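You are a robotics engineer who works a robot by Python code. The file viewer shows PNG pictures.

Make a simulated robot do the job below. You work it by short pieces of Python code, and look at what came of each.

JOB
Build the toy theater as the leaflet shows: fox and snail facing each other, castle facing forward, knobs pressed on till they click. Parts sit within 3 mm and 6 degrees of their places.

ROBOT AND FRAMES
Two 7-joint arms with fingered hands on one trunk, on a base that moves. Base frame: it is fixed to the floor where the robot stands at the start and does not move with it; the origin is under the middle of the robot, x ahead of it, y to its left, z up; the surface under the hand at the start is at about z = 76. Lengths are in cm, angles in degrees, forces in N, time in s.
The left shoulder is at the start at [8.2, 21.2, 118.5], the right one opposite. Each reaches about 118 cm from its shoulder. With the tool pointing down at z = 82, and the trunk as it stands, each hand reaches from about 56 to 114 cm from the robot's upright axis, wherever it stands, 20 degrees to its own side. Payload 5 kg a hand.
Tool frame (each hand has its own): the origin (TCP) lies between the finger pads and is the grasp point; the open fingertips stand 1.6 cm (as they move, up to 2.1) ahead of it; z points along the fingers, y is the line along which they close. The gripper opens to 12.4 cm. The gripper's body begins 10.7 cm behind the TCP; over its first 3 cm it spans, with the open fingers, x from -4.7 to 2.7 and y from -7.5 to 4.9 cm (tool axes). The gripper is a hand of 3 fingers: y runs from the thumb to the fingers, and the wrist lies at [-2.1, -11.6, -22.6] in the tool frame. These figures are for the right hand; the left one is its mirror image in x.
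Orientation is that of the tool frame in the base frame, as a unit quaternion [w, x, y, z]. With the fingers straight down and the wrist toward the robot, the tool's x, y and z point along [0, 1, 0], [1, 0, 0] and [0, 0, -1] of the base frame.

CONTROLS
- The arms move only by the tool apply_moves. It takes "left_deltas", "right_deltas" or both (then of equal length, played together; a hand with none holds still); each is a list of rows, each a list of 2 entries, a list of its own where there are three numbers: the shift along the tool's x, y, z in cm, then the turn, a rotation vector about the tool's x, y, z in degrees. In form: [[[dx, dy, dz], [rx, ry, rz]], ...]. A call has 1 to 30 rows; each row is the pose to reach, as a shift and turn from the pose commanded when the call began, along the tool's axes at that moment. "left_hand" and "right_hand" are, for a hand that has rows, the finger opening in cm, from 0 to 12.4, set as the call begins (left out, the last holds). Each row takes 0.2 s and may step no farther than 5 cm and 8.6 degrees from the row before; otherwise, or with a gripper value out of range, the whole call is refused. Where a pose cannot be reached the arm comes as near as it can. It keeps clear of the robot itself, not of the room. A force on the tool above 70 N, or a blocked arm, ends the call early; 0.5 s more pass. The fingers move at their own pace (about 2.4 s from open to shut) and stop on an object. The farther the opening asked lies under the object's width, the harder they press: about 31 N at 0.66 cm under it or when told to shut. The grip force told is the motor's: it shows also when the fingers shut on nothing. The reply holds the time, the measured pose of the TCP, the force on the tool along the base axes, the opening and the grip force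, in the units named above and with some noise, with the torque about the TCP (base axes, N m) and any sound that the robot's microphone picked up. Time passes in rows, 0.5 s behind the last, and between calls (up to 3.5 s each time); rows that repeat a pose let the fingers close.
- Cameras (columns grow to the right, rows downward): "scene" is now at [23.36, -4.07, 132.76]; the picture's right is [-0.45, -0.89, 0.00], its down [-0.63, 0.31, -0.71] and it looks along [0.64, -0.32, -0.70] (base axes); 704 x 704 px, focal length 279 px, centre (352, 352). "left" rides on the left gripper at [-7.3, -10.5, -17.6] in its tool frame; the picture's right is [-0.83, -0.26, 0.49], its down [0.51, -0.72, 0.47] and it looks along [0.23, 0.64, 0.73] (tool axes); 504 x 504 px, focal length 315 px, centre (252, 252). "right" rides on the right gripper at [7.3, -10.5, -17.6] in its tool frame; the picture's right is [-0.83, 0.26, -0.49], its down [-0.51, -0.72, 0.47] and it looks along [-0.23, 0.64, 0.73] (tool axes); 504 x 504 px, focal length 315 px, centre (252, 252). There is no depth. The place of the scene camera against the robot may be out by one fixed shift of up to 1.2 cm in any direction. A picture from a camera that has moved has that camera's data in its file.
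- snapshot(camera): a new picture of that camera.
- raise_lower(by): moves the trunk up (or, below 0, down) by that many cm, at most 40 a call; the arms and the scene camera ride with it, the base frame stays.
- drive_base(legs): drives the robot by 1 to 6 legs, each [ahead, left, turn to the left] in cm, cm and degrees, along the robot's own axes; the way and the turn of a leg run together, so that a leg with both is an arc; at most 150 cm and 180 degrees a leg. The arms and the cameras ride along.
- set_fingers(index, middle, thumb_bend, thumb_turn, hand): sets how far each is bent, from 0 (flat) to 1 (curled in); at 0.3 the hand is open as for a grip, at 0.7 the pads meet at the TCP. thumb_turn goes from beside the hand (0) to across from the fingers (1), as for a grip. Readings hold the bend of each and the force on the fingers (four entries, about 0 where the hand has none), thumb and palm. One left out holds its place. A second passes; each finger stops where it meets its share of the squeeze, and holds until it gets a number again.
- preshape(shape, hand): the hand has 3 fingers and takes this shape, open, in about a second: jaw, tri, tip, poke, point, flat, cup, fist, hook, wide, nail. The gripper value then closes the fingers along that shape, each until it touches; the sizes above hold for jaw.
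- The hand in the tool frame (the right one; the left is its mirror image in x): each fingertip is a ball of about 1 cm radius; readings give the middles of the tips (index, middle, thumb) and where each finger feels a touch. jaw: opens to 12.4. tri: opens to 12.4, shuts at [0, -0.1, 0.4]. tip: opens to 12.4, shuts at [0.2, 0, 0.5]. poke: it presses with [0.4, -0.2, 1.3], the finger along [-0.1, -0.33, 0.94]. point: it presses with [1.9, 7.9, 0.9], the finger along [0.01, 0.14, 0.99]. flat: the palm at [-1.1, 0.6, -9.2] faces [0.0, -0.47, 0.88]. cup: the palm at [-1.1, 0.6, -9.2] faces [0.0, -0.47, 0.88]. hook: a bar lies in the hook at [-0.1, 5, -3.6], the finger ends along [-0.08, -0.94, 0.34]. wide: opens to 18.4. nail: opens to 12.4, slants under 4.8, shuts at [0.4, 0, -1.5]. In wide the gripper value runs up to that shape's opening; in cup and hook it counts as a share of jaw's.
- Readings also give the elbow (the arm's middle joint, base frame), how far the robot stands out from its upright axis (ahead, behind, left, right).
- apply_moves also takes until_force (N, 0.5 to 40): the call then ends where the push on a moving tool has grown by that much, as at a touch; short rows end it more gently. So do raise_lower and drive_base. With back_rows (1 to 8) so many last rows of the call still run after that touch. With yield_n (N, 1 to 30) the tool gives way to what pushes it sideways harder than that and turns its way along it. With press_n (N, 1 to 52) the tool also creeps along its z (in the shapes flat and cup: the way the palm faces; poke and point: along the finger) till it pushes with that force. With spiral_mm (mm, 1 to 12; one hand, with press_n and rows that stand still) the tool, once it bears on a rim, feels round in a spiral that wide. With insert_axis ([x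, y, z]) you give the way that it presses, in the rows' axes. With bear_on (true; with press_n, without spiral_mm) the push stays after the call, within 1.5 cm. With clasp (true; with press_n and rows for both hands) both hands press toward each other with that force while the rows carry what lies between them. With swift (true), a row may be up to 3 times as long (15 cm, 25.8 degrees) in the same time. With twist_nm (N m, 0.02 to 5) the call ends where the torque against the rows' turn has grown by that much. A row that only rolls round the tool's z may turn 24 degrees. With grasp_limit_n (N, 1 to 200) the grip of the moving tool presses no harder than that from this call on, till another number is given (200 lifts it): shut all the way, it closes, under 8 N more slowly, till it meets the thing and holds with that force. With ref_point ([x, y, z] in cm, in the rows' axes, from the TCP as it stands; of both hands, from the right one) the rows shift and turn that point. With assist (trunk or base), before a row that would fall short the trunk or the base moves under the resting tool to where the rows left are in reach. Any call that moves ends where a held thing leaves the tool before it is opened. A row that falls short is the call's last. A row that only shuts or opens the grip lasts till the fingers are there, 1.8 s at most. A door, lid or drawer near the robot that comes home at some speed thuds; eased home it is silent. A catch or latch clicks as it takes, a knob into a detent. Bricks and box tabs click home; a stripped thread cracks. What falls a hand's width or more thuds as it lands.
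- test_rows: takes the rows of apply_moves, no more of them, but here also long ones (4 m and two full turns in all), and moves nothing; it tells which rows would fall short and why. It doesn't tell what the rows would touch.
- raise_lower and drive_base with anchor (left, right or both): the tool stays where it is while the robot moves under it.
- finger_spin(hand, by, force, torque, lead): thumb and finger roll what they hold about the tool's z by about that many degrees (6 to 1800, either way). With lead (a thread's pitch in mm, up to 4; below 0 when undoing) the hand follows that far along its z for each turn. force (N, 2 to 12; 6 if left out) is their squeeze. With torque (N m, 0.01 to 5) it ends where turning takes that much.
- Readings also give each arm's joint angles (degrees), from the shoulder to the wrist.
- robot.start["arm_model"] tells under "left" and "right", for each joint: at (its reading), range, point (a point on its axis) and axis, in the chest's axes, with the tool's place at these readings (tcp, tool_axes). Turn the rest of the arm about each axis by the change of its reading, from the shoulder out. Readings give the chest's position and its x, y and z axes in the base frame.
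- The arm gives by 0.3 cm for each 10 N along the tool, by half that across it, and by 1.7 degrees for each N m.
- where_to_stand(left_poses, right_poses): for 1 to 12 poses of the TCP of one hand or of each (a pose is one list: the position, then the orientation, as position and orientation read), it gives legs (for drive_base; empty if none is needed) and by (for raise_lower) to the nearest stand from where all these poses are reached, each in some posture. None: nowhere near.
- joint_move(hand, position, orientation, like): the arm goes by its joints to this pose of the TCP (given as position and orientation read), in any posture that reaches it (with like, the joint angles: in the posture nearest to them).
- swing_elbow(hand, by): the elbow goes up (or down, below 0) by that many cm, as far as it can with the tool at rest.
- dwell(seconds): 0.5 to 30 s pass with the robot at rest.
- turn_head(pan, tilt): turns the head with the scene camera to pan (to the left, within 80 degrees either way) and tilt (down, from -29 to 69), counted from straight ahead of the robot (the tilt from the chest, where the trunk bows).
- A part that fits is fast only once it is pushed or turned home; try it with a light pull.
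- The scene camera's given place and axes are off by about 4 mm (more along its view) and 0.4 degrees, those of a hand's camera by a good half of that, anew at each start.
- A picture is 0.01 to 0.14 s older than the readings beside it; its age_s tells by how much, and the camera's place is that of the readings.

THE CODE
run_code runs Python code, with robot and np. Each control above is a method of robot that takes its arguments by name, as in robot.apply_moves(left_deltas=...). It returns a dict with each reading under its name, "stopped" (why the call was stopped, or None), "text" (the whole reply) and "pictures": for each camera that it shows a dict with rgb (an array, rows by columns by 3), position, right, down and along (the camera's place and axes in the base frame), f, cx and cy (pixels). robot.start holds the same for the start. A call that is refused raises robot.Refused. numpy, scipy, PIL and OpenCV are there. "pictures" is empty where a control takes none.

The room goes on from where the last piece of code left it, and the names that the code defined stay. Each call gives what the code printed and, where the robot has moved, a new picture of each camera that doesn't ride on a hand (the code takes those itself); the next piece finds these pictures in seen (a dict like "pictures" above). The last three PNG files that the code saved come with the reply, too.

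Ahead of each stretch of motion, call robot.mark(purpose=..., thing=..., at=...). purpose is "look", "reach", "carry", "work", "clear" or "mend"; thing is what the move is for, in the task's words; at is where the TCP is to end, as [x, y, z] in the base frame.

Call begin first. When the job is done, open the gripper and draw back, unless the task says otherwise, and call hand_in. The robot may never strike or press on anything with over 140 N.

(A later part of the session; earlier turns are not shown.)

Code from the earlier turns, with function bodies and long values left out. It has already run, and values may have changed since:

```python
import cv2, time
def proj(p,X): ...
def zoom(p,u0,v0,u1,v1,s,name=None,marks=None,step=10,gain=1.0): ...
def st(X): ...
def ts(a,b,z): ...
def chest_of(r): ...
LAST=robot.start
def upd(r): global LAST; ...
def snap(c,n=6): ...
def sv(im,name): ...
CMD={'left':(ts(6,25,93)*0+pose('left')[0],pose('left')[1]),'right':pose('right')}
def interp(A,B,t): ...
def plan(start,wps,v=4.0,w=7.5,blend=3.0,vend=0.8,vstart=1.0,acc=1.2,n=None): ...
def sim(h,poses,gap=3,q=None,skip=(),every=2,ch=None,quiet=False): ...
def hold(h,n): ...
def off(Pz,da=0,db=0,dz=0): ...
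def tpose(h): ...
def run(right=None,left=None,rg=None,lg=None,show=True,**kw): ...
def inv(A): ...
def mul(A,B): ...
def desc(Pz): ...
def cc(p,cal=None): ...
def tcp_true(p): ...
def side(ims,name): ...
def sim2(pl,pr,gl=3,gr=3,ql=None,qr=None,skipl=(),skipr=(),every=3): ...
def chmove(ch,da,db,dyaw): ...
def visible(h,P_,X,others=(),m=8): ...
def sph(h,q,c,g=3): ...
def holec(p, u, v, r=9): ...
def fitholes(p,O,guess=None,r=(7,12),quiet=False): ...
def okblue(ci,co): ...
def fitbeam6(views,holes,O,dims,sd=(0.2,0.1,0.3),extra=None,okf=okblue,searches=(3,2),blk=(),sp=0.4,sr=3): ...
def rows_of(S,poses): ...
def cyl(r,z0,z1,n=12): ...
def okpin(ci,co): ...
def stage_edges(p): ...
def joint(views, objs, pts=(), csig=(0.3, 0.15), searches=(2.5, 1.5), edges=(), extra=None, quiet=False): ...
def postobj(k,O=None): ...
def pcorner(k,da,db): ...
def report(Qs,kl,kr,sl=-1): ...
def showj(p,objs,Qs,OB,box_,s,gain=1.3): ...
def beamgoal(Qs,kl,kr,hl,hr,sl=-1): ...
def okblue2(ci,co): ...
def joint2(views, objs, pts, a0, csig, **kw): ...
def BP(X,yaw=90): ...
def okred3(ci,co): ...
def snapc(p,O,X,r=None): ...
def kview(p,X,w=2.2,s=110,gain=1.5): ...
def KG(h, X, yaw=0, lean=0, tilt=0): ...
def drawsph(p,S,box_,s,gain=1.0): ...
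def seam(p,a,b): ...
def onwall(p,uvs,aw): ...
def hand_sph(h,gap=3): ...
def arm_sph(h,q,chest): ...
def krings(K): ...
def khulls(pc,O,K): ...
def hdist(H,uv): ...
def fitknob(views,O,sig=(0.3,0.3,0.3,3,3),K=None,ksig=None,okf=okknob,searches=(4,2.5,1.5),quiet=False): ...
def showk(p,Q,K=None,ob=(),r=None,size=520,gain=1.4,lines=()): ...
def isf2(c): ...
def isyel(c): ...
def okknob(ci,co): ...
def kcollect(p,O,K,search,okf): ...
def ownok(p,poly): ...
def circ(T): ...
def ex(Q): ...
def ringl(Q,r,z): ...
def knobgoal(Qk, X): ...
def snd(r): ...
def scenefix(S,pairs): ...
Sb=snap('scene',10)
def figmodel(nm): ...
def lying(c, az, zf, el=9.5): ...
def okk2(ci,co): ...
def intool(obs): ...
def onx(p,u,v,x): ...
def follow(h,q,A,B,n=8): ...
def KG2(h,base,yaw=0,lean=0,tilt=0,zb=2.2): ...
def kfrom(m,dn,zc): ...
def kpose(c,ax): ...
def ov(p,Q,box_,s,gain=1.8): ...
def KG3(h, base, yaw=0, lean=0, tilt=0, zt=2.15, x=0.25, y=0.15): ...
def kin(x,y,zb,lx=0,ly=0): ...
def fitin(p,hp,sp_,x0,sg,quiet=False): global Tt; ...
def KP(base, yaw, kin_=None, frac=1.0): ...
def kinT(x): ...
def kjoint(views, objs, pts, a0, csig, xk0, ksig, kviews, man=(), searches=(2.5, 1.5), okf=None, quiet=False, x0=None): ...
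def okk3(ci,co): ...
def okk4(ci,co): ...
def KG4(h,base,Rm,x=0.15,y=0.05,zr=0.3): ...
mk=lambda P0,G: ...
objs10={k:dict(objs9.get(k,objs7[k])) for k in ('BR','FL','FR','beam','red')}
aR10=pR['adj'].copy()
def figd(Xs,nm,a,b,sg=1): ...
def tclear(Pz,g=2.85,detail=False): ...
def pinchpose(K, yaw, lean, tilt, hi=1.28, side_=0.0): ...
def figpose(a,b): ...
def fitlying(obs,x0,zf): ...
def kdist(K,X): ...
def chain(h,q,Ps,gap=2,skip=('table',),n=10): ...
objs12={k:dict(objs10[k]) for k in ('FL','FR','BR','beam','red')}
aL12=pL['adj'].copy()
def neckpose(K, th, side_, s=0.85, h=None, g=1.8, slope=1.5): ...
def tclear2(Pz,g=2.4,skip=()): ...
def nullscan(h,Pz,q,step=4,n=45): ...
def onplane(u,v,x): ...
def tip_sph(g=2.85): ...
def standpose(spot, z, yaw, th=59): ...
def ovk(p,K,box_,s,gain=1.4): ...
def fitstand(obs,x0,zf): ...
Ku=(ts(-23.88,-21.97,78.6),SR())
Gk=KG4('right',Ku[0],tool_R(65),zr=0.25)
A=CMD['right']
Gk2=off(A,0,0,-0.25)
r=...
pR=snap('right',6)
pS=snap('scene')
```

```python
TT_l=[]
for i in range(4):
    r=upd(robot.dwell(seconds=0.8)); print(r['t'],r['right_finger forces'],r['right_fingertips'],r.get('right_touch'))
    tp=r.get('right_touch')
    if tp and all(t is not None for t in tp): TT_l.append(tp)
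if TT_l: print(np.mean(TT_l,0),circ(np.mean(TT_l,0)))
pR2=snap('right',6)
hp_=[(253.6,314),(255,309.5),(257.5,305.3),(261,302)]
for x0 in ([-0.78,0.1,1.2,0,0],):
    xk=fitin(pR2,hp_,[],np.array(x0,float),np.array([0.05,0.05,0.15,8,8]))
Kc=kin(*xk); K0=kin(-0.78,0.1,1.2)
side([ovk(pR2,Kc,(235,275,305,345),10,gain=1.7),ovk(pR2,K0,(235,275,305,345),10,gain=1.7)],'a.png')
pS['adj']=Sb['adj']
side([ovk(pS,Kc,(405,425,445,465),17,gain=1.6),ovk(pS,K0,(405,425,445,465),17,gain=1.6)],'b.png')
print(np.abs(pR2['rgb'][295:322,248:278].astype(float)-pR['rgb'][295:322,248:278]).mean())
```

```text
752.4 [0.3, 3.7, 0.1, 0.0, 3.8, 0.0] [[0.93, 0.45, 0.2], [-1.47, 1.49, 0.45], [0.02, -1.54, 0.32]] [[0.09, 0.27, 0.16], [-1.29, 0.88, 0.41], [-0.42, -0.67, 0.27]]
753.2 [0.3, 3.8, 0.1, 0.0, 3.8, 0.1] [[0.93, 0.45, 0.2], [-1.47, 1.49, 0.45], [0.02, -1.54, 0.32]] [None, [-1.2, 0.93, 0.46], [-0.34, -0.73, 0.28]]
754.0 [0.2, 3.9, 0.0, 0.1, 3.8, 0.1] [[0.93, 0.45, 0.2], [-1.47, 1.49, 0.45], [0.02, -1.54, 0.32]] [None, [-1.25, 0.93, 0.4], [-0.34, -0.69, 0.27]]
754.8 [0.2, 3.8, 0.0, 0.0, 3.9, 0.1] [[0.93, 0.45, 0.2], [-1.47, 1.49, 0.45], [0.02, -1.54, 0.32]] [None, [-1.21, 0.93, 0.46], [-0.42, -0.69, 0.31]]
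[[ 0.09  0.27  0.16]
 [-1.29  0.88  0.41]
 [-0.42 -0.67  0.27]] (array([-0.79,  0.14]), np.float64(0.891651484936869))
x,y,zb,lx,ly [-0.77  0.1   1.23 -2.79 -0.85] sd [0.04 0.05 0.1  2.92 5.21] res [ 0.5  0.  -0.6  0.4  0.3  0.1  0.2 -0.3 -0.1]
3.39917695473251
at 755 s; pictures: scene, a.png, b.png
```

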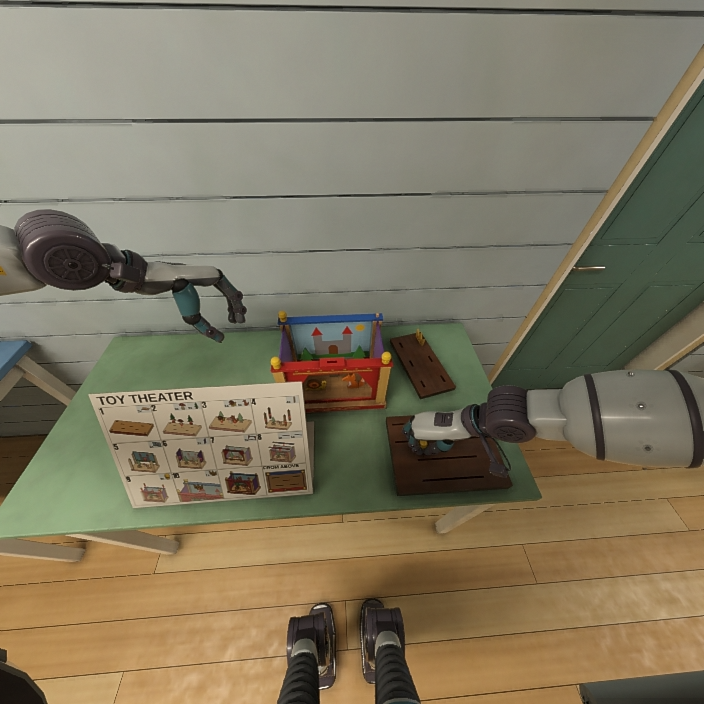

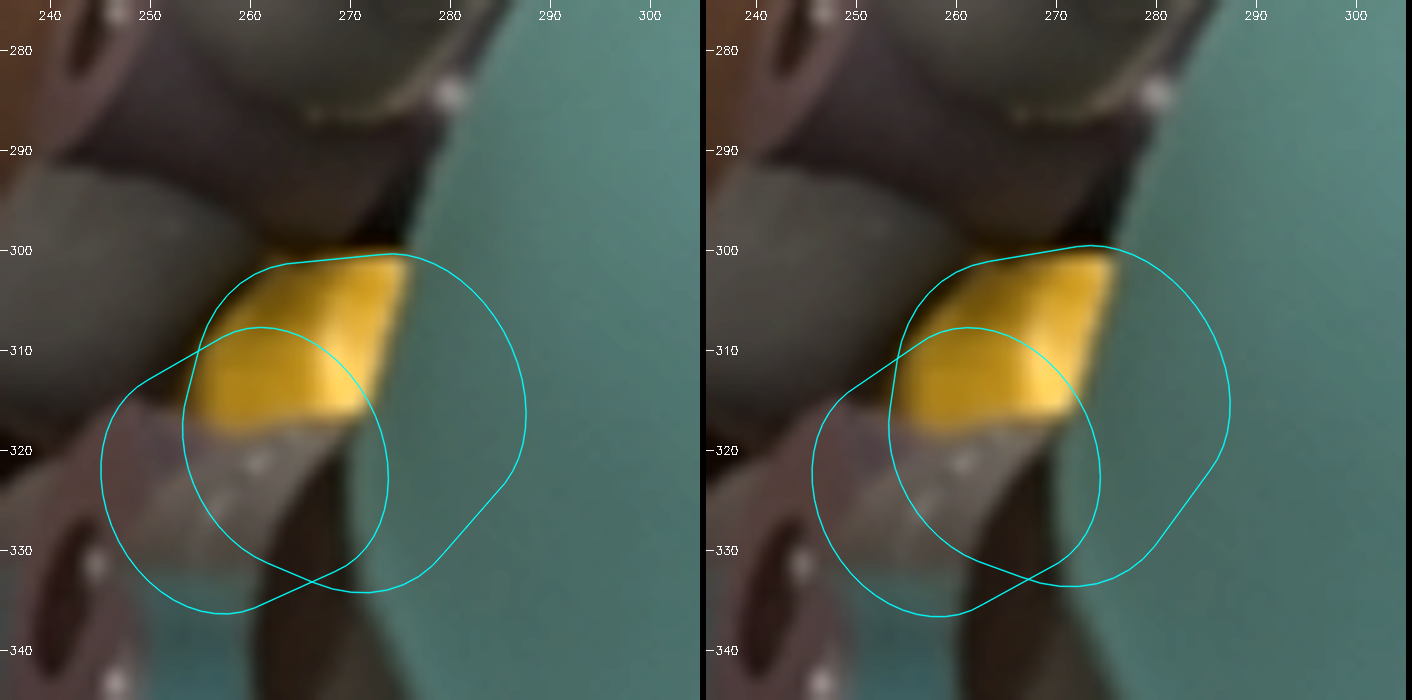

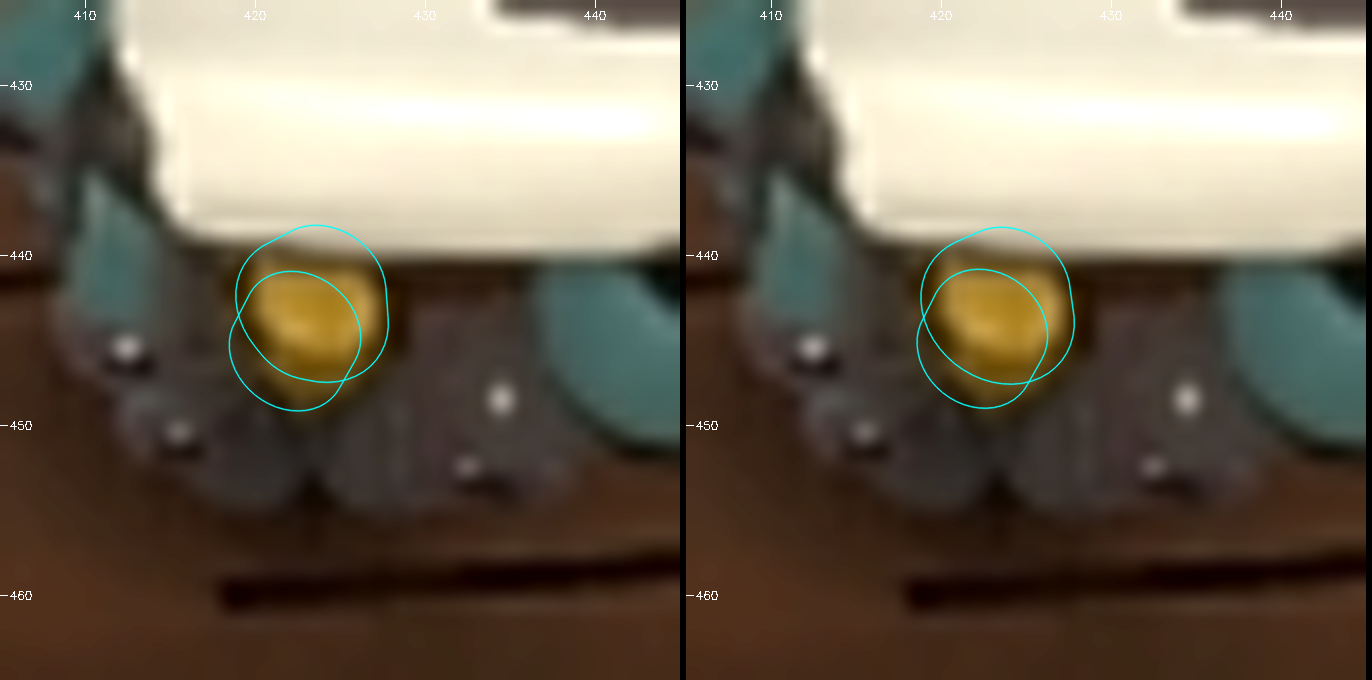

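```python
xkA=np.array([-0.78,0.11,1.22,-1.0,0.0]); KIN=kinT(xkA)
PIN=np.array([8.17,-13.18])
A=CMD['right']; ch=chest_of(LAST)
Pst=KP(ts(PIN[0]-0.3,PIN[1]-2.4,98.4+3.0),65,KIN,frac=0)
wps=[off(A,0.5,0,6),(ts(-8,-23,99),Pst[1]),(ts(3,-20,103),Pst[1]),Pst]
P_=plan(A,wps,v=3.2,blend=[3,6,4,1],vstart=0.6,vend=0.6,acc=0.8)
q=sim('right',P_,gap=1.5,every=3)
sim2(hold('left',1),P_[-3:],gl=3.85,gr=1.5,qr=q,every=0)
print(desc(Pst))
```

```text
0 [-23.97 -21.84  81.52] [  88.   71. -119.  125.   56.  -21.    0.] 0.0 [(1.5, 'prack'), (21.6, 'prack')]
    3 [-21.77 -21.97  87.95] [  97.   73. -120.  128.   69.  -26.   -7.] 0.0 [(7.9, 'prack'), (22.8, 'kFR')]
    6 [-14.68 -22.5   93.66] [ 104.   70. -117.  123.   86.  -32.  -17.] 0.0 [(4.1, 'kFR'), (23.0, 'kFR')]
    9 [ -7.24 -22.47  98.87] [ 108.   66. -113.  115.   98.  -37.  -24.] 0.0 [(3.4, 'kFR'), (25.1, 'kFR')]
    12 [  0.88 -20.49 102.18] [ 108.   58. -109.  104.  106.  -41.  -28.] 0.0 [(6.5, 'pBR'), (23.5, 'wall')]
    15 [  5.8  -16.85 102.74] [ 108.   50. -108.   97.  109.  -41.  -29.] 0.0 [(3.8, 'pBR'), (18.6, 'wall')]
    17 [  7.13 -15.36 102.62] [ 107.   48. -107.   95.  109.  -41.  -29.] 0.01 [(3.5, 'pBR'), (17.3, 'wall')]
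sim right 18 rows hand (1.5, 'prack', 0) arm (17.3, 'wall', 17) err 0.01 margin 16 q [ 107.   48. -107.   95.  109.  -41.  -29.]
rows 3 min hh 29.3 L (8.5, 'leaflet') R (3.5, 'pBR') err 0.01
(array([  7.13, -15.36, 102.62]), array([ 38.96, 175.73,   0.  ]))
at 755 s; pictures: none, as the robot has not moved
```

```python
robot.mark(purpose='carry',thing='knob',at=[float(x) for x in KP(ts(PIN[0],PIN[1],97.0),65,KIN)[0]])
r=run(right=P_)
pR=snap('right',5); pL=snap('left',5)
pR['adj']=aR10.copy(); pL['adj']=aL12.copy()
Kn=mul(tcp_true(pR),KIN); print(st(Kn[0]))
pin=ts(PIN[0],PIN[1],97.55)
uR=proj(cc(pR),pin); uL=proj(cc(pL),pin); print(uR,uL)
bx=(int(uR[0])-50,int(uR[1])-35,int(uR[0])+70,int(uR[1])+75)
bl=(int(uL[0])-35,int(uL[1])-45,int(uL[0])+35,int(uL[1])+25)
a=ovk(pR,Kn,bx,7,gain=1.5); b=ovk(pL,Kn,bl,11,gain=1.3)
cv2.drawMarker(a,tuple(np.round((uR-bx[:2])*7).astype(int).tolist()),(255,0,255),0,12,1); cv2.drawMarker(b,tuple(np.round((uL-bl[:2])*11).astype(int).tolist()),(255,0,255),0,12,1)
side([a,b],'a.png'); side([pR['rgb'],pL['rgb']],'b.png')
```

```text
right at [  6.93 -15.42 102.42] err [-0.2  -0.06 -0.2 ] rot [-0.37  0.04 -0.17]
t 758.9 stopped: None
  right F [-0.24 -0.59 -0.7 ] T [ 0.01  0.01 -0.04] gap 0.61 grip 5.1 [0.0, 3.9, 0.0, 0.0, 3.9, 0.0] tips [[0.93, 0.45, 0.2], [-1.47, 1.49, 0.45], [0.02, -1.54, 0.32]] touch [None, [-1.21, 0.91, 0.41], [-0.44, -0.72, 0.31]]
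     q [107.1, 48.4, -107.2, 95.1, 107.6, -41.2, -27.8] [(3.4, 'pBR'), (17.5, 'wall')]
[  7.62 -15.73 101.11]
[236.98 307.91] [361.24 140.74]
at 759 s; pictures: scene, a.png, b.png
```

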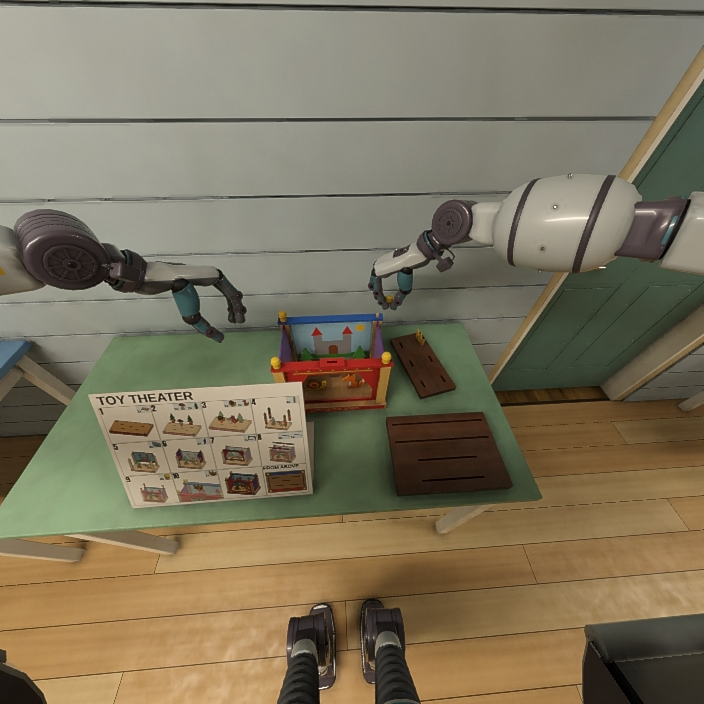

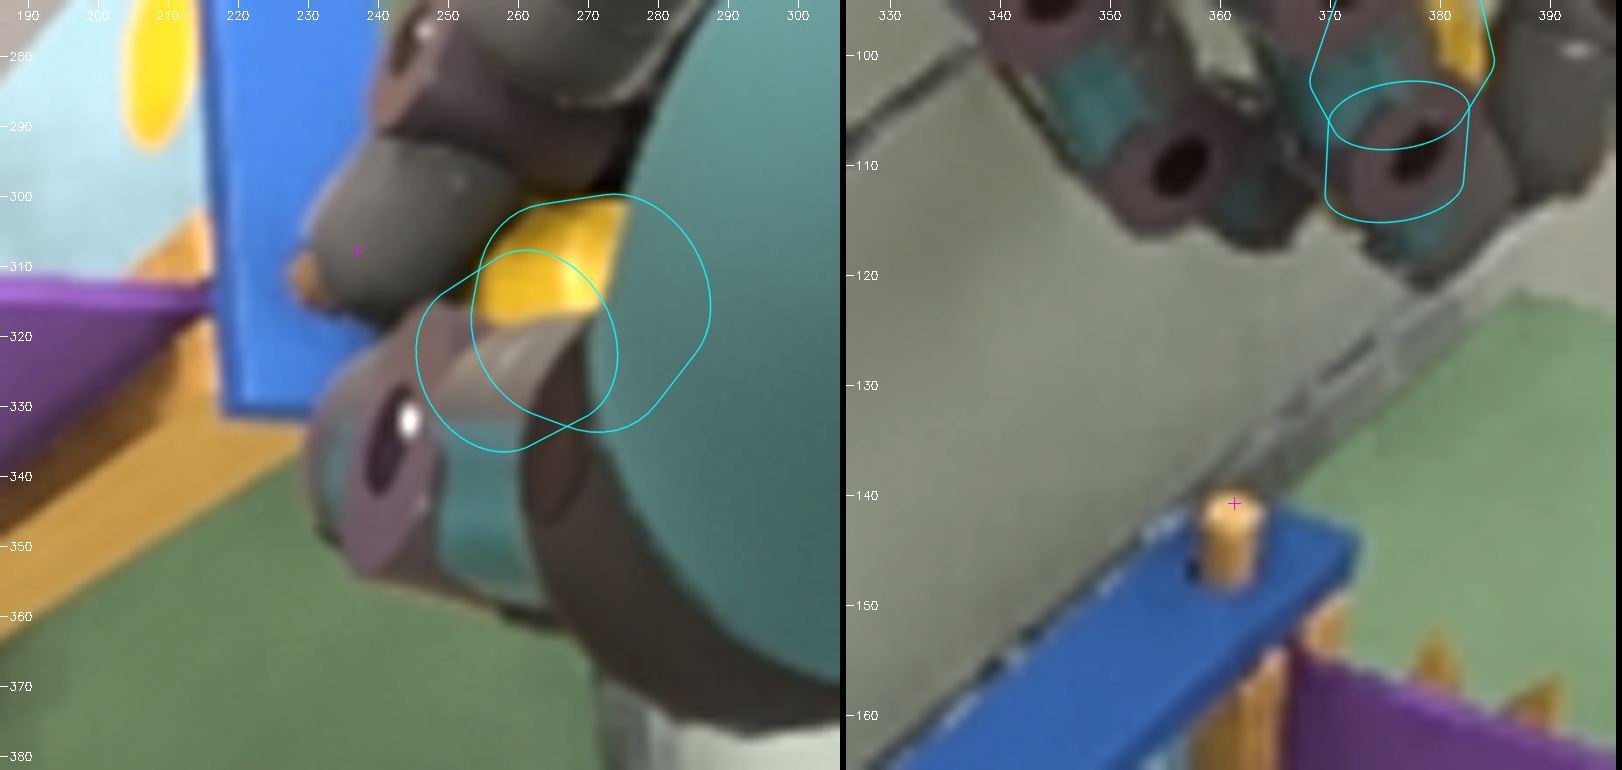

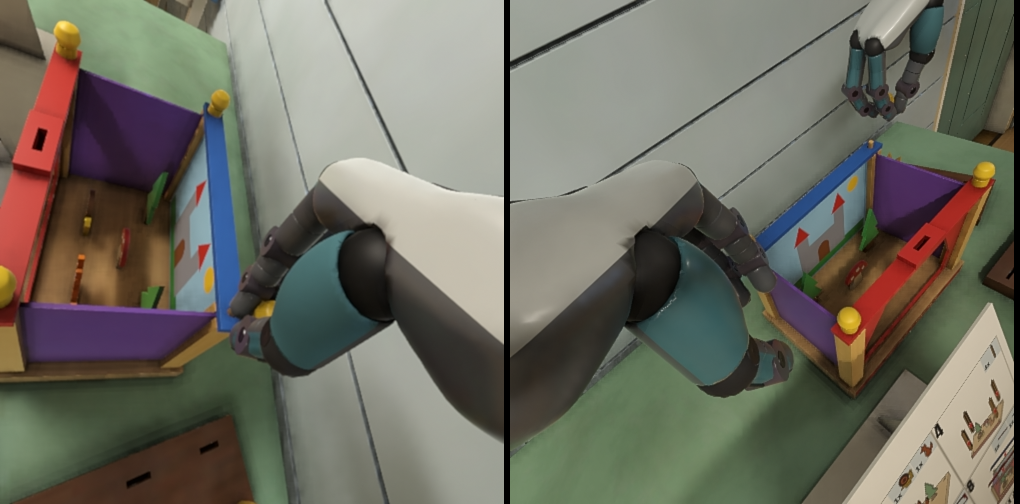

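```python
pS=snap('scene'); pS['adj']=Sb['adj'].copy()
side([zoom(pL,358,80,398,125,17,gain=1.6),ovk(pL,Kn,(358,80,398,125),17,gain=1.6)],'a.png')
side([zoom(pS,368,285,404,325,19,gain=1.5),ovk(pS,Kn,(368,285,404,325),19,gain=1.5)],'b.png')
side([zoom(pR2,245,295,281,325,22,gain=1.7,step=5),zoom(pR,245,295,281,325,22,gain=1.2,step=5)],'c.png')
print({k:(st(o['O'][0]),o['sig'],o['m'] is None) for k,o in objs10.items()})
print({k:(st(o['O'][0]),o['sig'],o['m'] is None) for k,o in objs12.items()})
```

```text
{'BR': (array([  8.2 , -13.2 ,  78.68]), array([0.02, 0.02, 0.02, 0.3 , 0.3 , 1.  ]), False), 'FL': (array([-8.2 , 13.2 , 78.68]), array([0.02, 0.02, 0.02, 0.3 , 0.3 , 1.  ]), False), 'FR': (array([ -8.2 , -13.2 ,  78.68]), array([0.02, 0.02, 0.02, 0.3 , 0.3 , 1.  ]), False), 'beam': (array([ 8.2 , -0.  , 95.68]), array([0.1 , 0.1 , 0.01, 0.1 , 0.02, 0.2 ]), False), 'red': (array([-8.2 , -0.  , 95.68]), array([0.1 , 0.1 , 0.01, 0.1 , 0.02, 0.2 ]), False)}
{'FL': (array([-8.2 , 13.2 , 78.68]), array([0.02, 0.02, 0.02, 0.3 , 0.3 , 1.  ]), False), 'FR': (array([ -8.2 , -13.2 ,  78.68]), array([0.02, 0.02, 0.02, 0.3 , 0.3 , 1.  ]), False), 'BR': (array([  8.2 , -13.2 ,  78.68]), array([0.02, 0.02, 0.02, 0.3 , 0.3 , 1.  ]), False), 'beam': (array([ 8.2 , -0.  , 95.68]), array([0.1 , 0.1 , 0.01, 0.1 , 0.02, 0.2 ]), False), 'red': (array([-8.2 , -0.  , 95.68]), array([0.1 , 0.1 , 0.01, 0.1 , 0.02, 0.2 ]), False)}
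at 759 s; pictures: a.png, b.png, c.png
```

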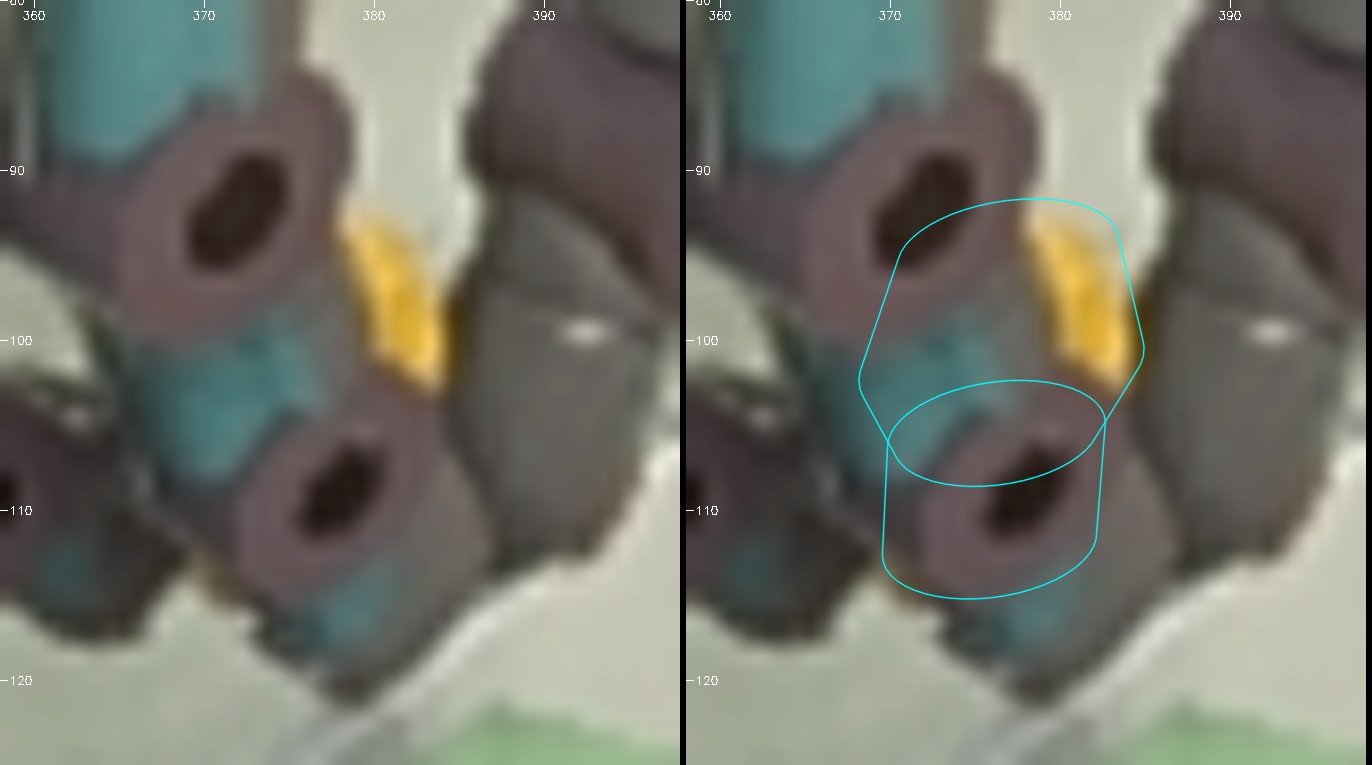

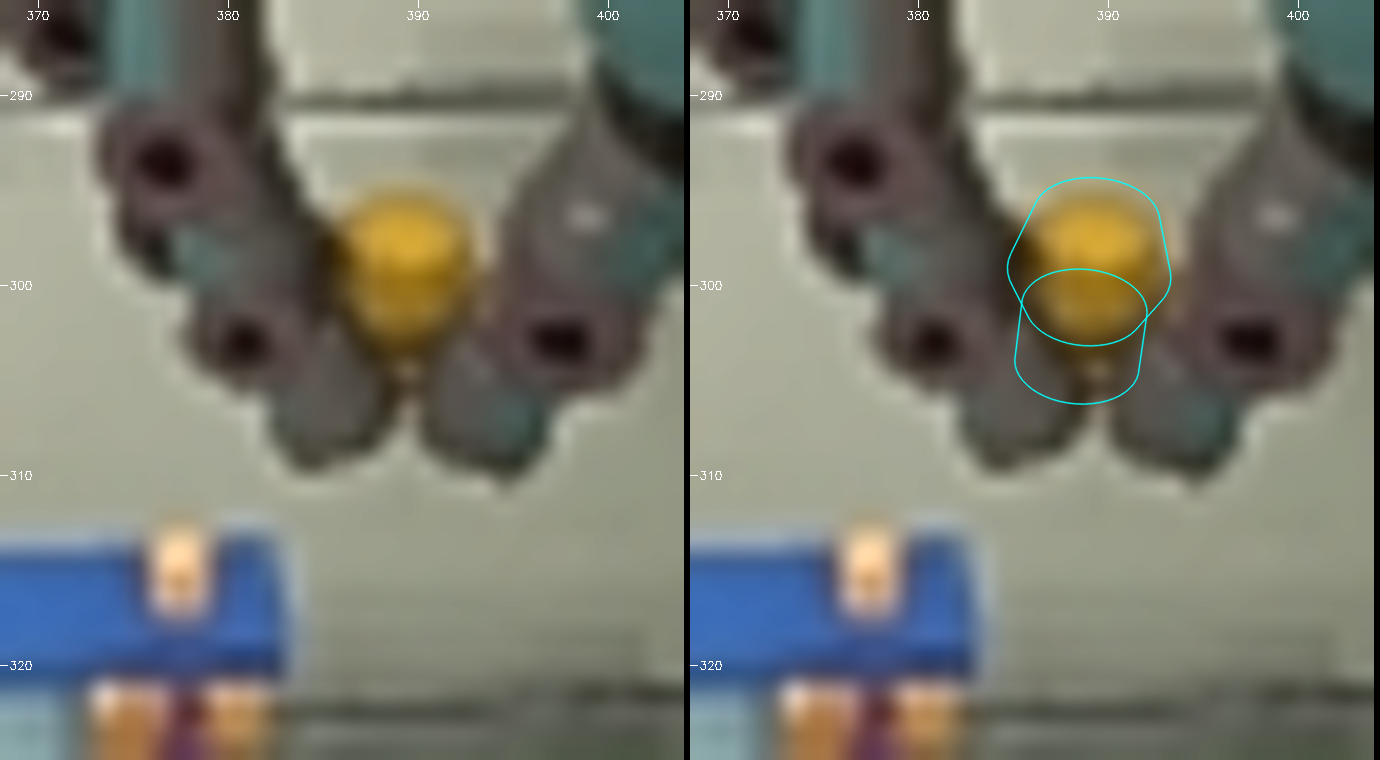

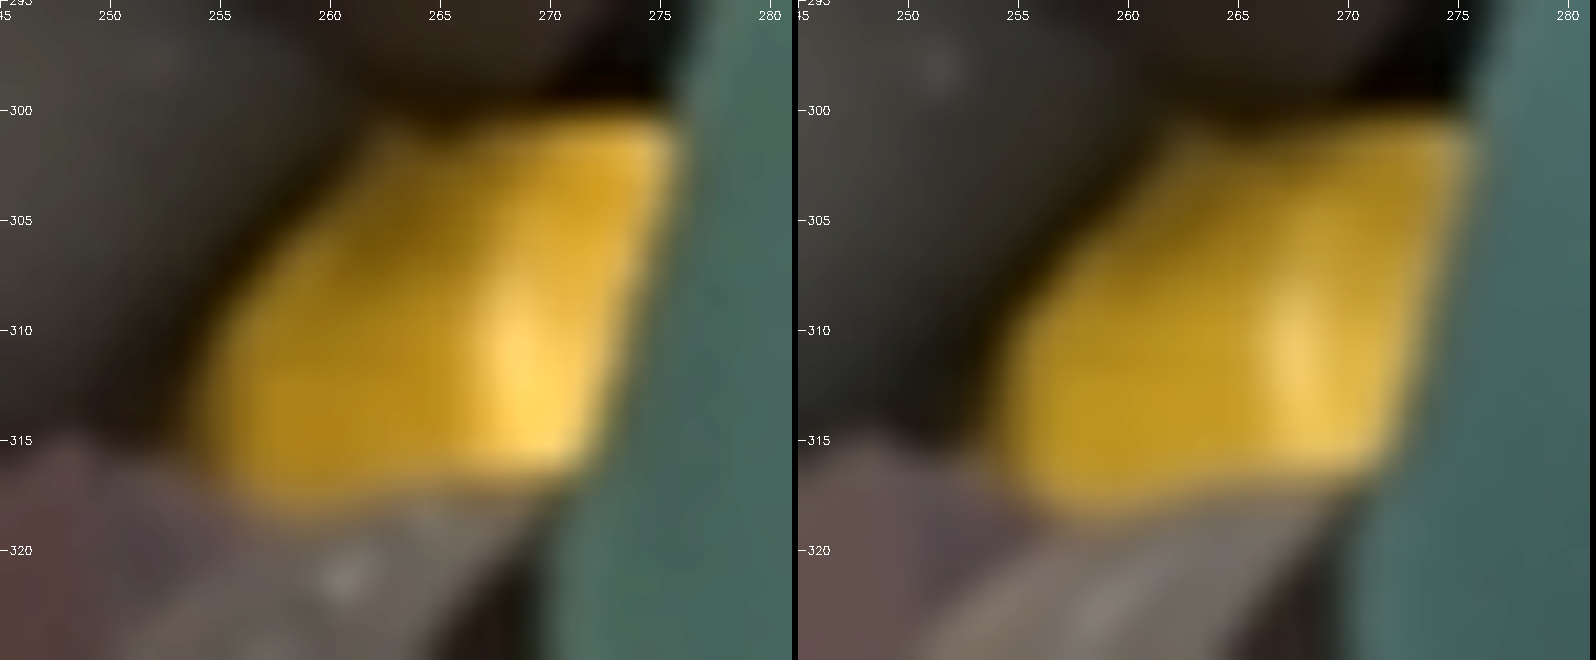

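```python
pR['adj']=aR10.copy(); pL['adj']=aL12.copy(); pS['adj']=Sb['adj'].copy()
HP=97.55-78.68
man=[(pR,1,[(253.6,314),(255,309.5),(257.5,305.3),(268,300.8),(273,300)]),(pL,1,[(378.7,92.2),(381.6,93.5),(383.5,96),(384.7,100)]),(pL,0,[(369.7,114),(371.5,115.3)]),(pS,1,[(389.3,294.7),(386.3,296),(392,296)])]
pts=[(pL,'BR',[0,0,HP],np.array((361.3,141.3)),0.4),(pS,'BR',[0,0,HP],np.array((377.5,313.8)),0.5)]
res1=kjoint([pR,pL,pS],objs10,pts,[aR10,aL12,Sb['adj']],[(0.15,0.3),(0.1,0.2),(0.25,0.25)],xkA,np.array([0.05,0.05,0.12,3,3]),[],man=man)
Qs,OB,Qk,KO,xk,Tt_=res1
print('pin',st(Qs['BR'][0]+Qs['BR'][1]@[0,0,HP]),'beam',st(Qs['beam'][0]))
side([showj(pR,objs10,Qs,OB,(170,230,300,390),5),showj(pL,objs10,Qs,OB,(310,120,400,220),8)],'a.png')
```

```text
edges [('r', 'BR', 9), ('r', 'FL', 8), ('r', 'FR', 3), ('r', 'beam', 69), ('r', 'red', 108), ('l', 'BR', 3), ('l', 'FL', 12), ('l', 'FR', 19), ('l', 'beam', 31), ('l', 'red', 100), ('s', 'BR', 1), ('s', 'FL', 3), ('s', 'FR', 19), ('s', 'beam', 5), ('s', 'red', 57)] knob [('r', 1, 5), ('l', 0, 2), ('l', 1, 4), ('s', 1, 3)]
pts [[-0.2, -0.2], [0.4, -0.2]]
right adj [-0.08 -0.14 -0.13] [ 0.12 -0.18  0.08]
left adj [0.02 0.13 0.13] [ 0.04 -0.16 -0.11]
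scene adj [ 0.41 -0.53 -0.03] [-0.33 -0.16  0.02]
in hand [-0.78  0.1   1.23 -1.72  0.14] sd [0.04 0.04 0.06 2.01 2.03] 
knob base [  7.62 -15.74 101.11] lean [ 1.5 -0.4] TCP [  6.89 -15.5  102.34]
pin [  8.19 -13.23  97.55] beam [ 8.36  0.05 95.68]
at 759 s; pictures: a.png
```

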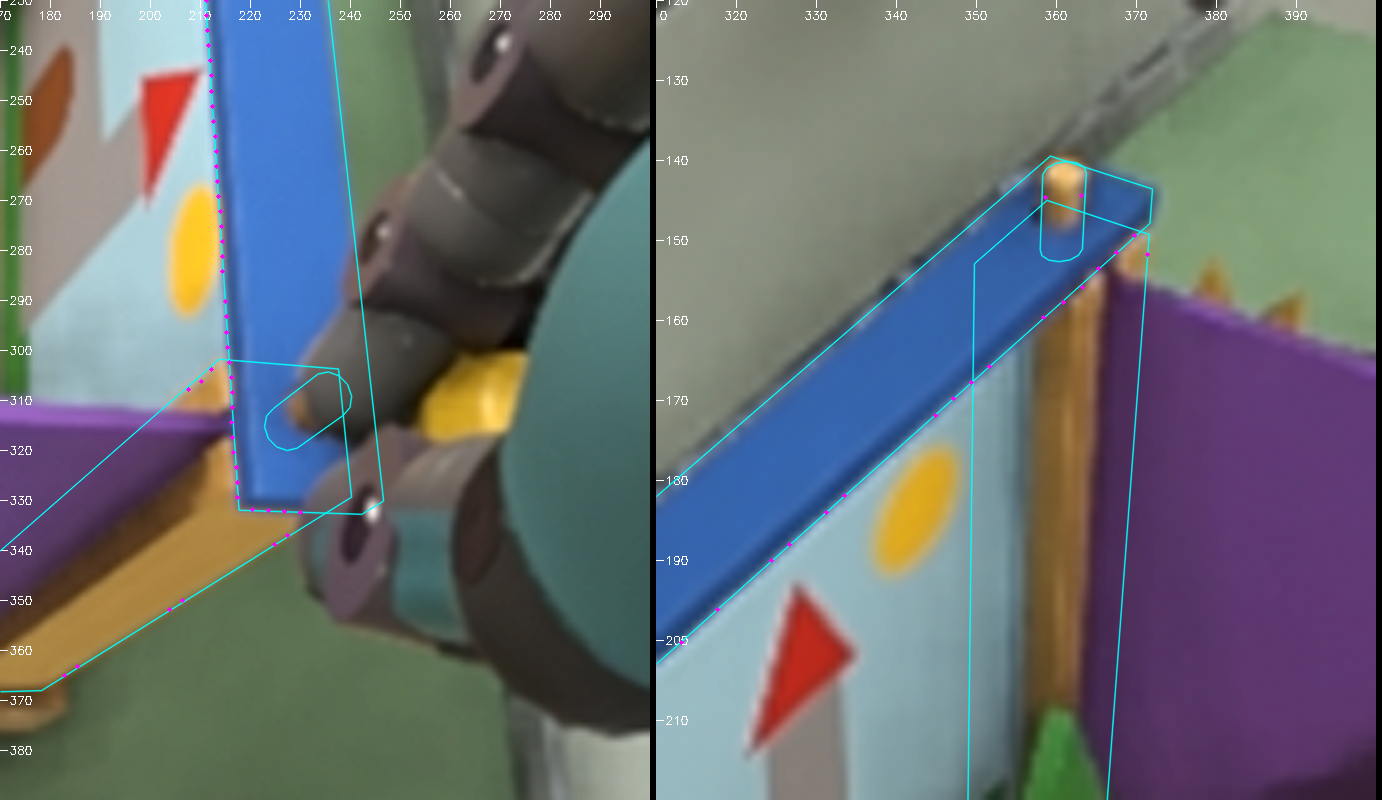

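```python
pinX=st(Qs['BR'][0]+Qs['BR'][1]@[0,0,HP]); kb=st(Qk[0]); aRk=pR['adj'].copy(); aLk=pL['adj'].copy(); aSk=pS['adj'].copy(); xkA=xk.copy(); KIN=kinT(xkA); QsK=Qs
A=CMD['right']; d=np.r_[pinX[:2]-kb[:2],98.4-kb[2]]; print(d)
Hv=off(A,*d)
P_=plan(A,[off(Hv,0,-0.1,1.0),Hv],v=1.0,vstart=0.5,vend=0.25,blend=1.0,acc=0.4)
r=run(right=P_)
def look3():
    pR=snap('right',5); pL=snap('left',5); pS=snap('scene'); pR['adj']=aRk.copy(); pL['adj']=aLk.copy(); pS['adj']=aSk.copy()
    Kn=mul(tcp_true(pR),KIN); print('knob base',st(Kn[0]))
    side([zoom(pL,340,110,385,160,15,gain=1.5),ovk(pL,Kn,(340,110,385,160),15,gain=1.5)],'a.png')
    side([zoom(pS,360,294,396,330,19,gain=1.4),ovk(pS,Kn,(360,294,396,330),19,gain=1.4)],'b.png')
    sv(ovk(pR,Kn,(215,270,305,360),9,gain=1.3),'c.png')
    return pR,pL,pS
pR,pL,pS=look3()
```

```text
[ 0.57  2.51 -2.71]
right at [  7.62 -13.01  99.78] err [ 0.12 -0.11  0.07] rot [-0.18 -0.06  0.12]
t 760.5 stopped: None
  right F [-0.23 -0.28 -0.4 ] T [-0.03  0.02 -0.01] gap 0.61 grip 4.8 [0.1, 3.8, 0.1, 0.0, 3.7, 0.0] tips [[0.93, 0.45, 0.2], [-1.47, 1.49, 0.45], [0.02, -1.54, 0.32]] touch [None, [-1.21, 0.87, 0.4], [-0.41, -0.68, 0.24]]
     q [104.9, 45.2, -108.0, 93.2, 106.1, -38.7, -26.4] [(0.6, 'pBR'), (16.8, 'wall')]
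knob base [  8.31 -13.34  98.47]
at 760 s; pictures: scene, a.png, b.png, c.png
```

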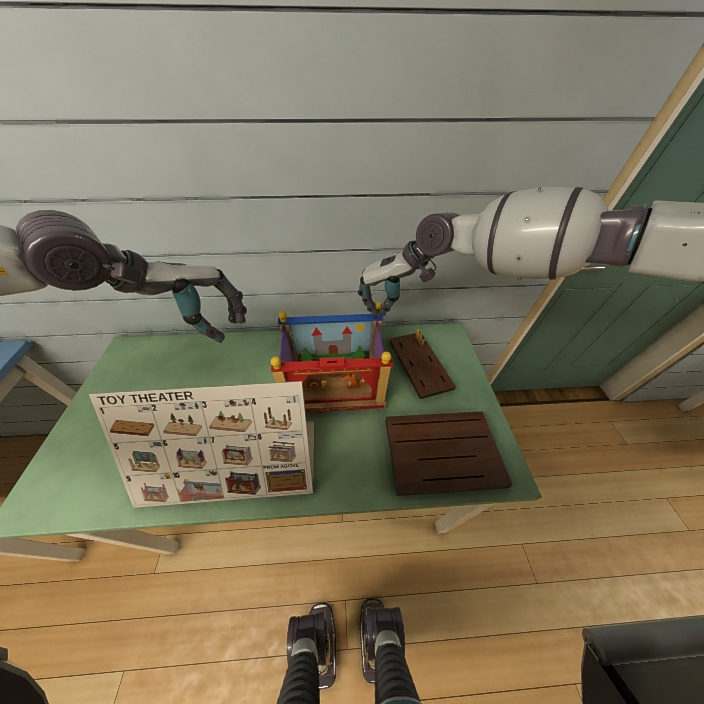

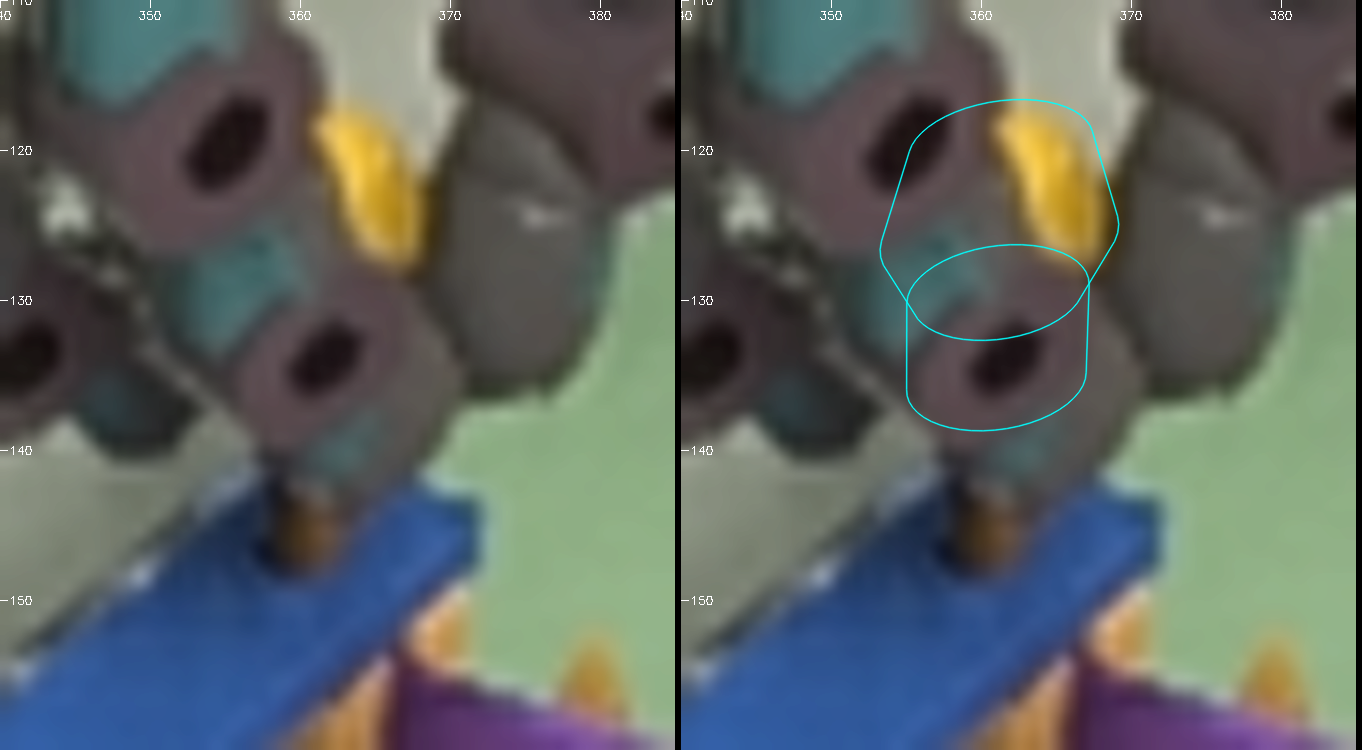

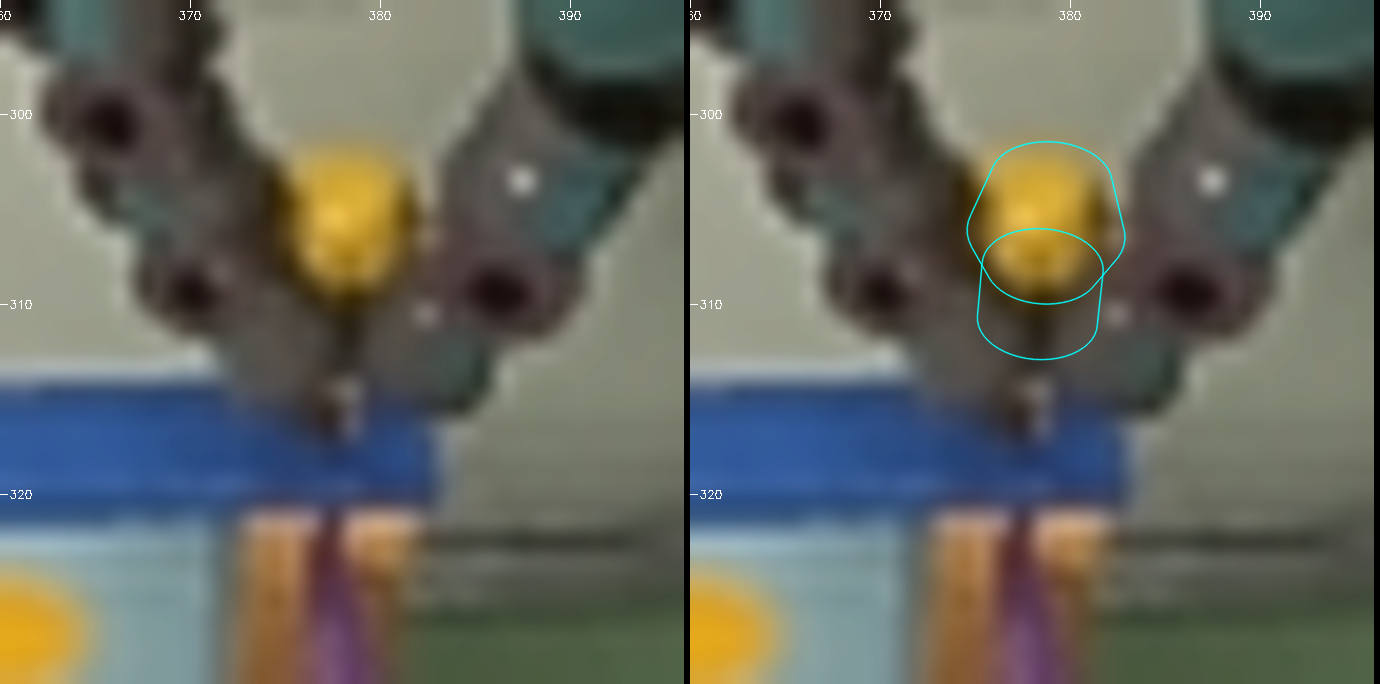

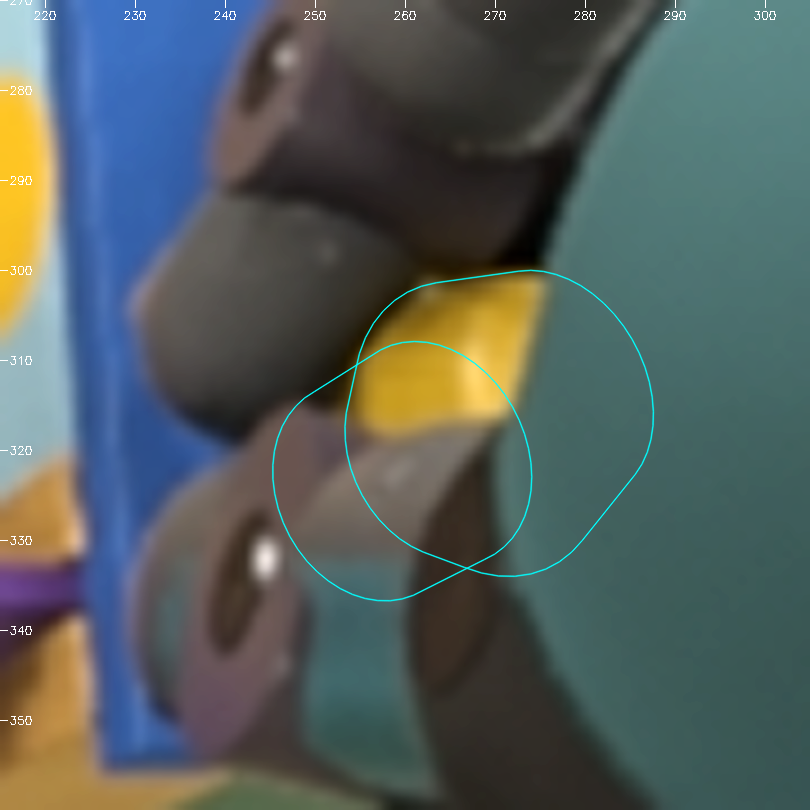

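```python
man=[(pR,1,[(253.6,314),(255,309.5),(257.5,305.3),(268,300.8),(273,300)]),(pL,1,[(362.8,116.7),(365.6,117.8),(367.6,120.4),(368.8,124.5)]),(pS,1,[(378.3,301.7),(375.6,302.8),(381.2,303),(382.3,305.5)])]
objs10b={k:dict(o) for k,o in objs10.items()}
for k in objs10b:
    objs10b[k]['O']=QsK[k]; objs10b[k]['sig']=np.array(objs10[k]['sig'])*0.2
Qs,OB,Qk,KO,xk,Tt_=kjoint([pR,pL,pS],objs10b,[],[aRk,aLk,aSk],[(0.08,0.15),(0.02,0.03),(0.04,0.04)],xkA,np.array([0.03,0.03,0.05,1.5,1.5]),[],man=man)
print('pin',st(Qs['BR'][0]+Qs['BR'][1]@[0,0,HP]), 'reading', st(tpose('right')[0]))
side([showj(pR,objs10b,Qs,OB,(170,230,300,390),5),ovk(pL,Qk,(340,110,385,160),15,gain=1.5)],'a.png')
```

```text
edges [('r', 'BR', 7), ('r', 'FL', 10), ('r', 'beam', 77), ('r', 'red', 41), ('l', 'BR', 1), ('l', 'FL', 14), ('l', 'FR', 14), ('l', 'beam', 29), ('l', 'red', 101), ('s', 'BR', 1), ('s', 'FL', 3), ('s', 'FR', 19), ('s', 'beam', 6), ('s', 'red', 60)] knob [('r', 1, 5), ('l', 1, 4), ('s', 1, 4)]
right adj [-0.12 -0.05 -0.12] [ 0.38 -0.24  0.02]
left adj [0.01 0.13 0.13] [ 0.04 -0.16 -0.11]
scene adj [ 0.41 -0.53 -0.04] [-0.33 -0.15  0.03]
in hand [-0.78  0.09  1.23 -1.72  0.1 ] sd [0.02 0.03 0.04 1.2  1.24] 
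knob base [  8.3  -13.19  98.53] lean [ 1.3 -0.5] TCP [  7.57 -12.94  99.75]
pin [  8.2  -13.23  97.55] reading [  7.62 -13.01  99.78]
at 760 s; pictures: a.png
```

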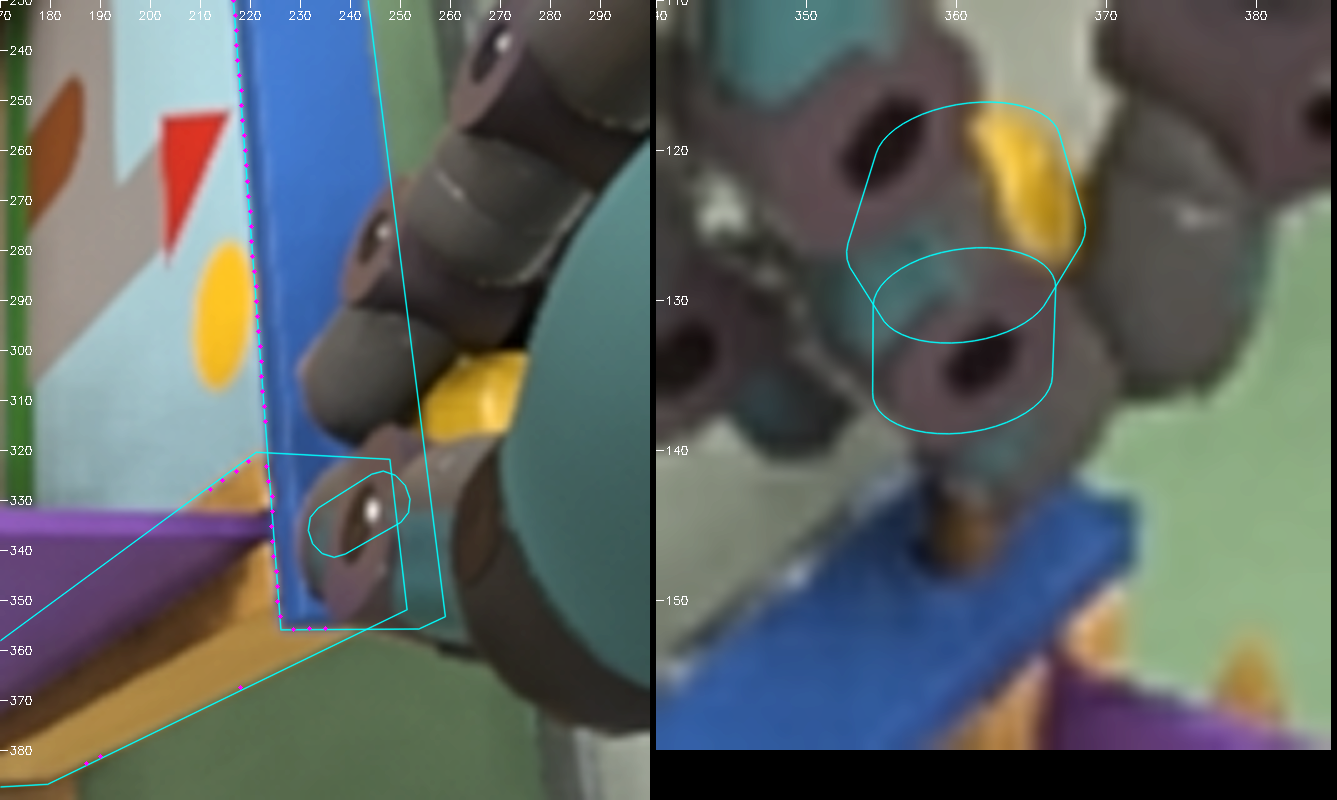

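```python
A=CMD['right']; aRk=pR['adj'].copy(); xkA=xk.copy(); KIN=kinT(xkA); kb=st(Qk[0]); pinX=st(Qs['BR'][0]+Qs['BR'][1]@[0,0,HP])
KOFF=kb-st(A[0])   # knob base = reading + KOFF
d=pinX[:2]-kb[:2]
P_=[off(A,d[0]*t,d[1]*t,-0.68*z) for t,z in ((0.5,0.35),(0.9,0.7),(1,0.9),(1,1))]
r=run(right=P_,until_force=2.0)
kb2=st(CMD['right'][0])+KOFF; print('knob',kb2,'pin',pinX)
pR,pL,pS=look3()
```

```text
right at [  7.46 -13.    99.14] err [-0.05  0.06  0.04] rot [ 0.03 -0.03 -0.07]
t 761.6 stopped: None
  right F [ 0.34 -0.11 -0.1 ] T [0.02 0.02 0.03] gap 0.6 grip 4.6 [0.1, 3.7, 0.0, 0.0, 3.7, 0.1] tips [[0.93, 0.45, 0.2], [-1.53, 1.46, 0.41], [0.08, -1.44, 0.26]] touch [None, [-1.32, 0.76, 0.37], [-0.41, -0.7, 0.22]]
     q [104.3, 45.2, -108.0, 93.1, 105.8, -38.3, -26.6] [(-0.1, 'pBR'), (16.9, 'wall')]
knob [  8.15 -13.18  97.89] pin [  8.2  -13.23  97.55]
knob base [  8.15 -13.18  97.88]
at 762 s; pictures: scene, a.png, b.png, c.png
```

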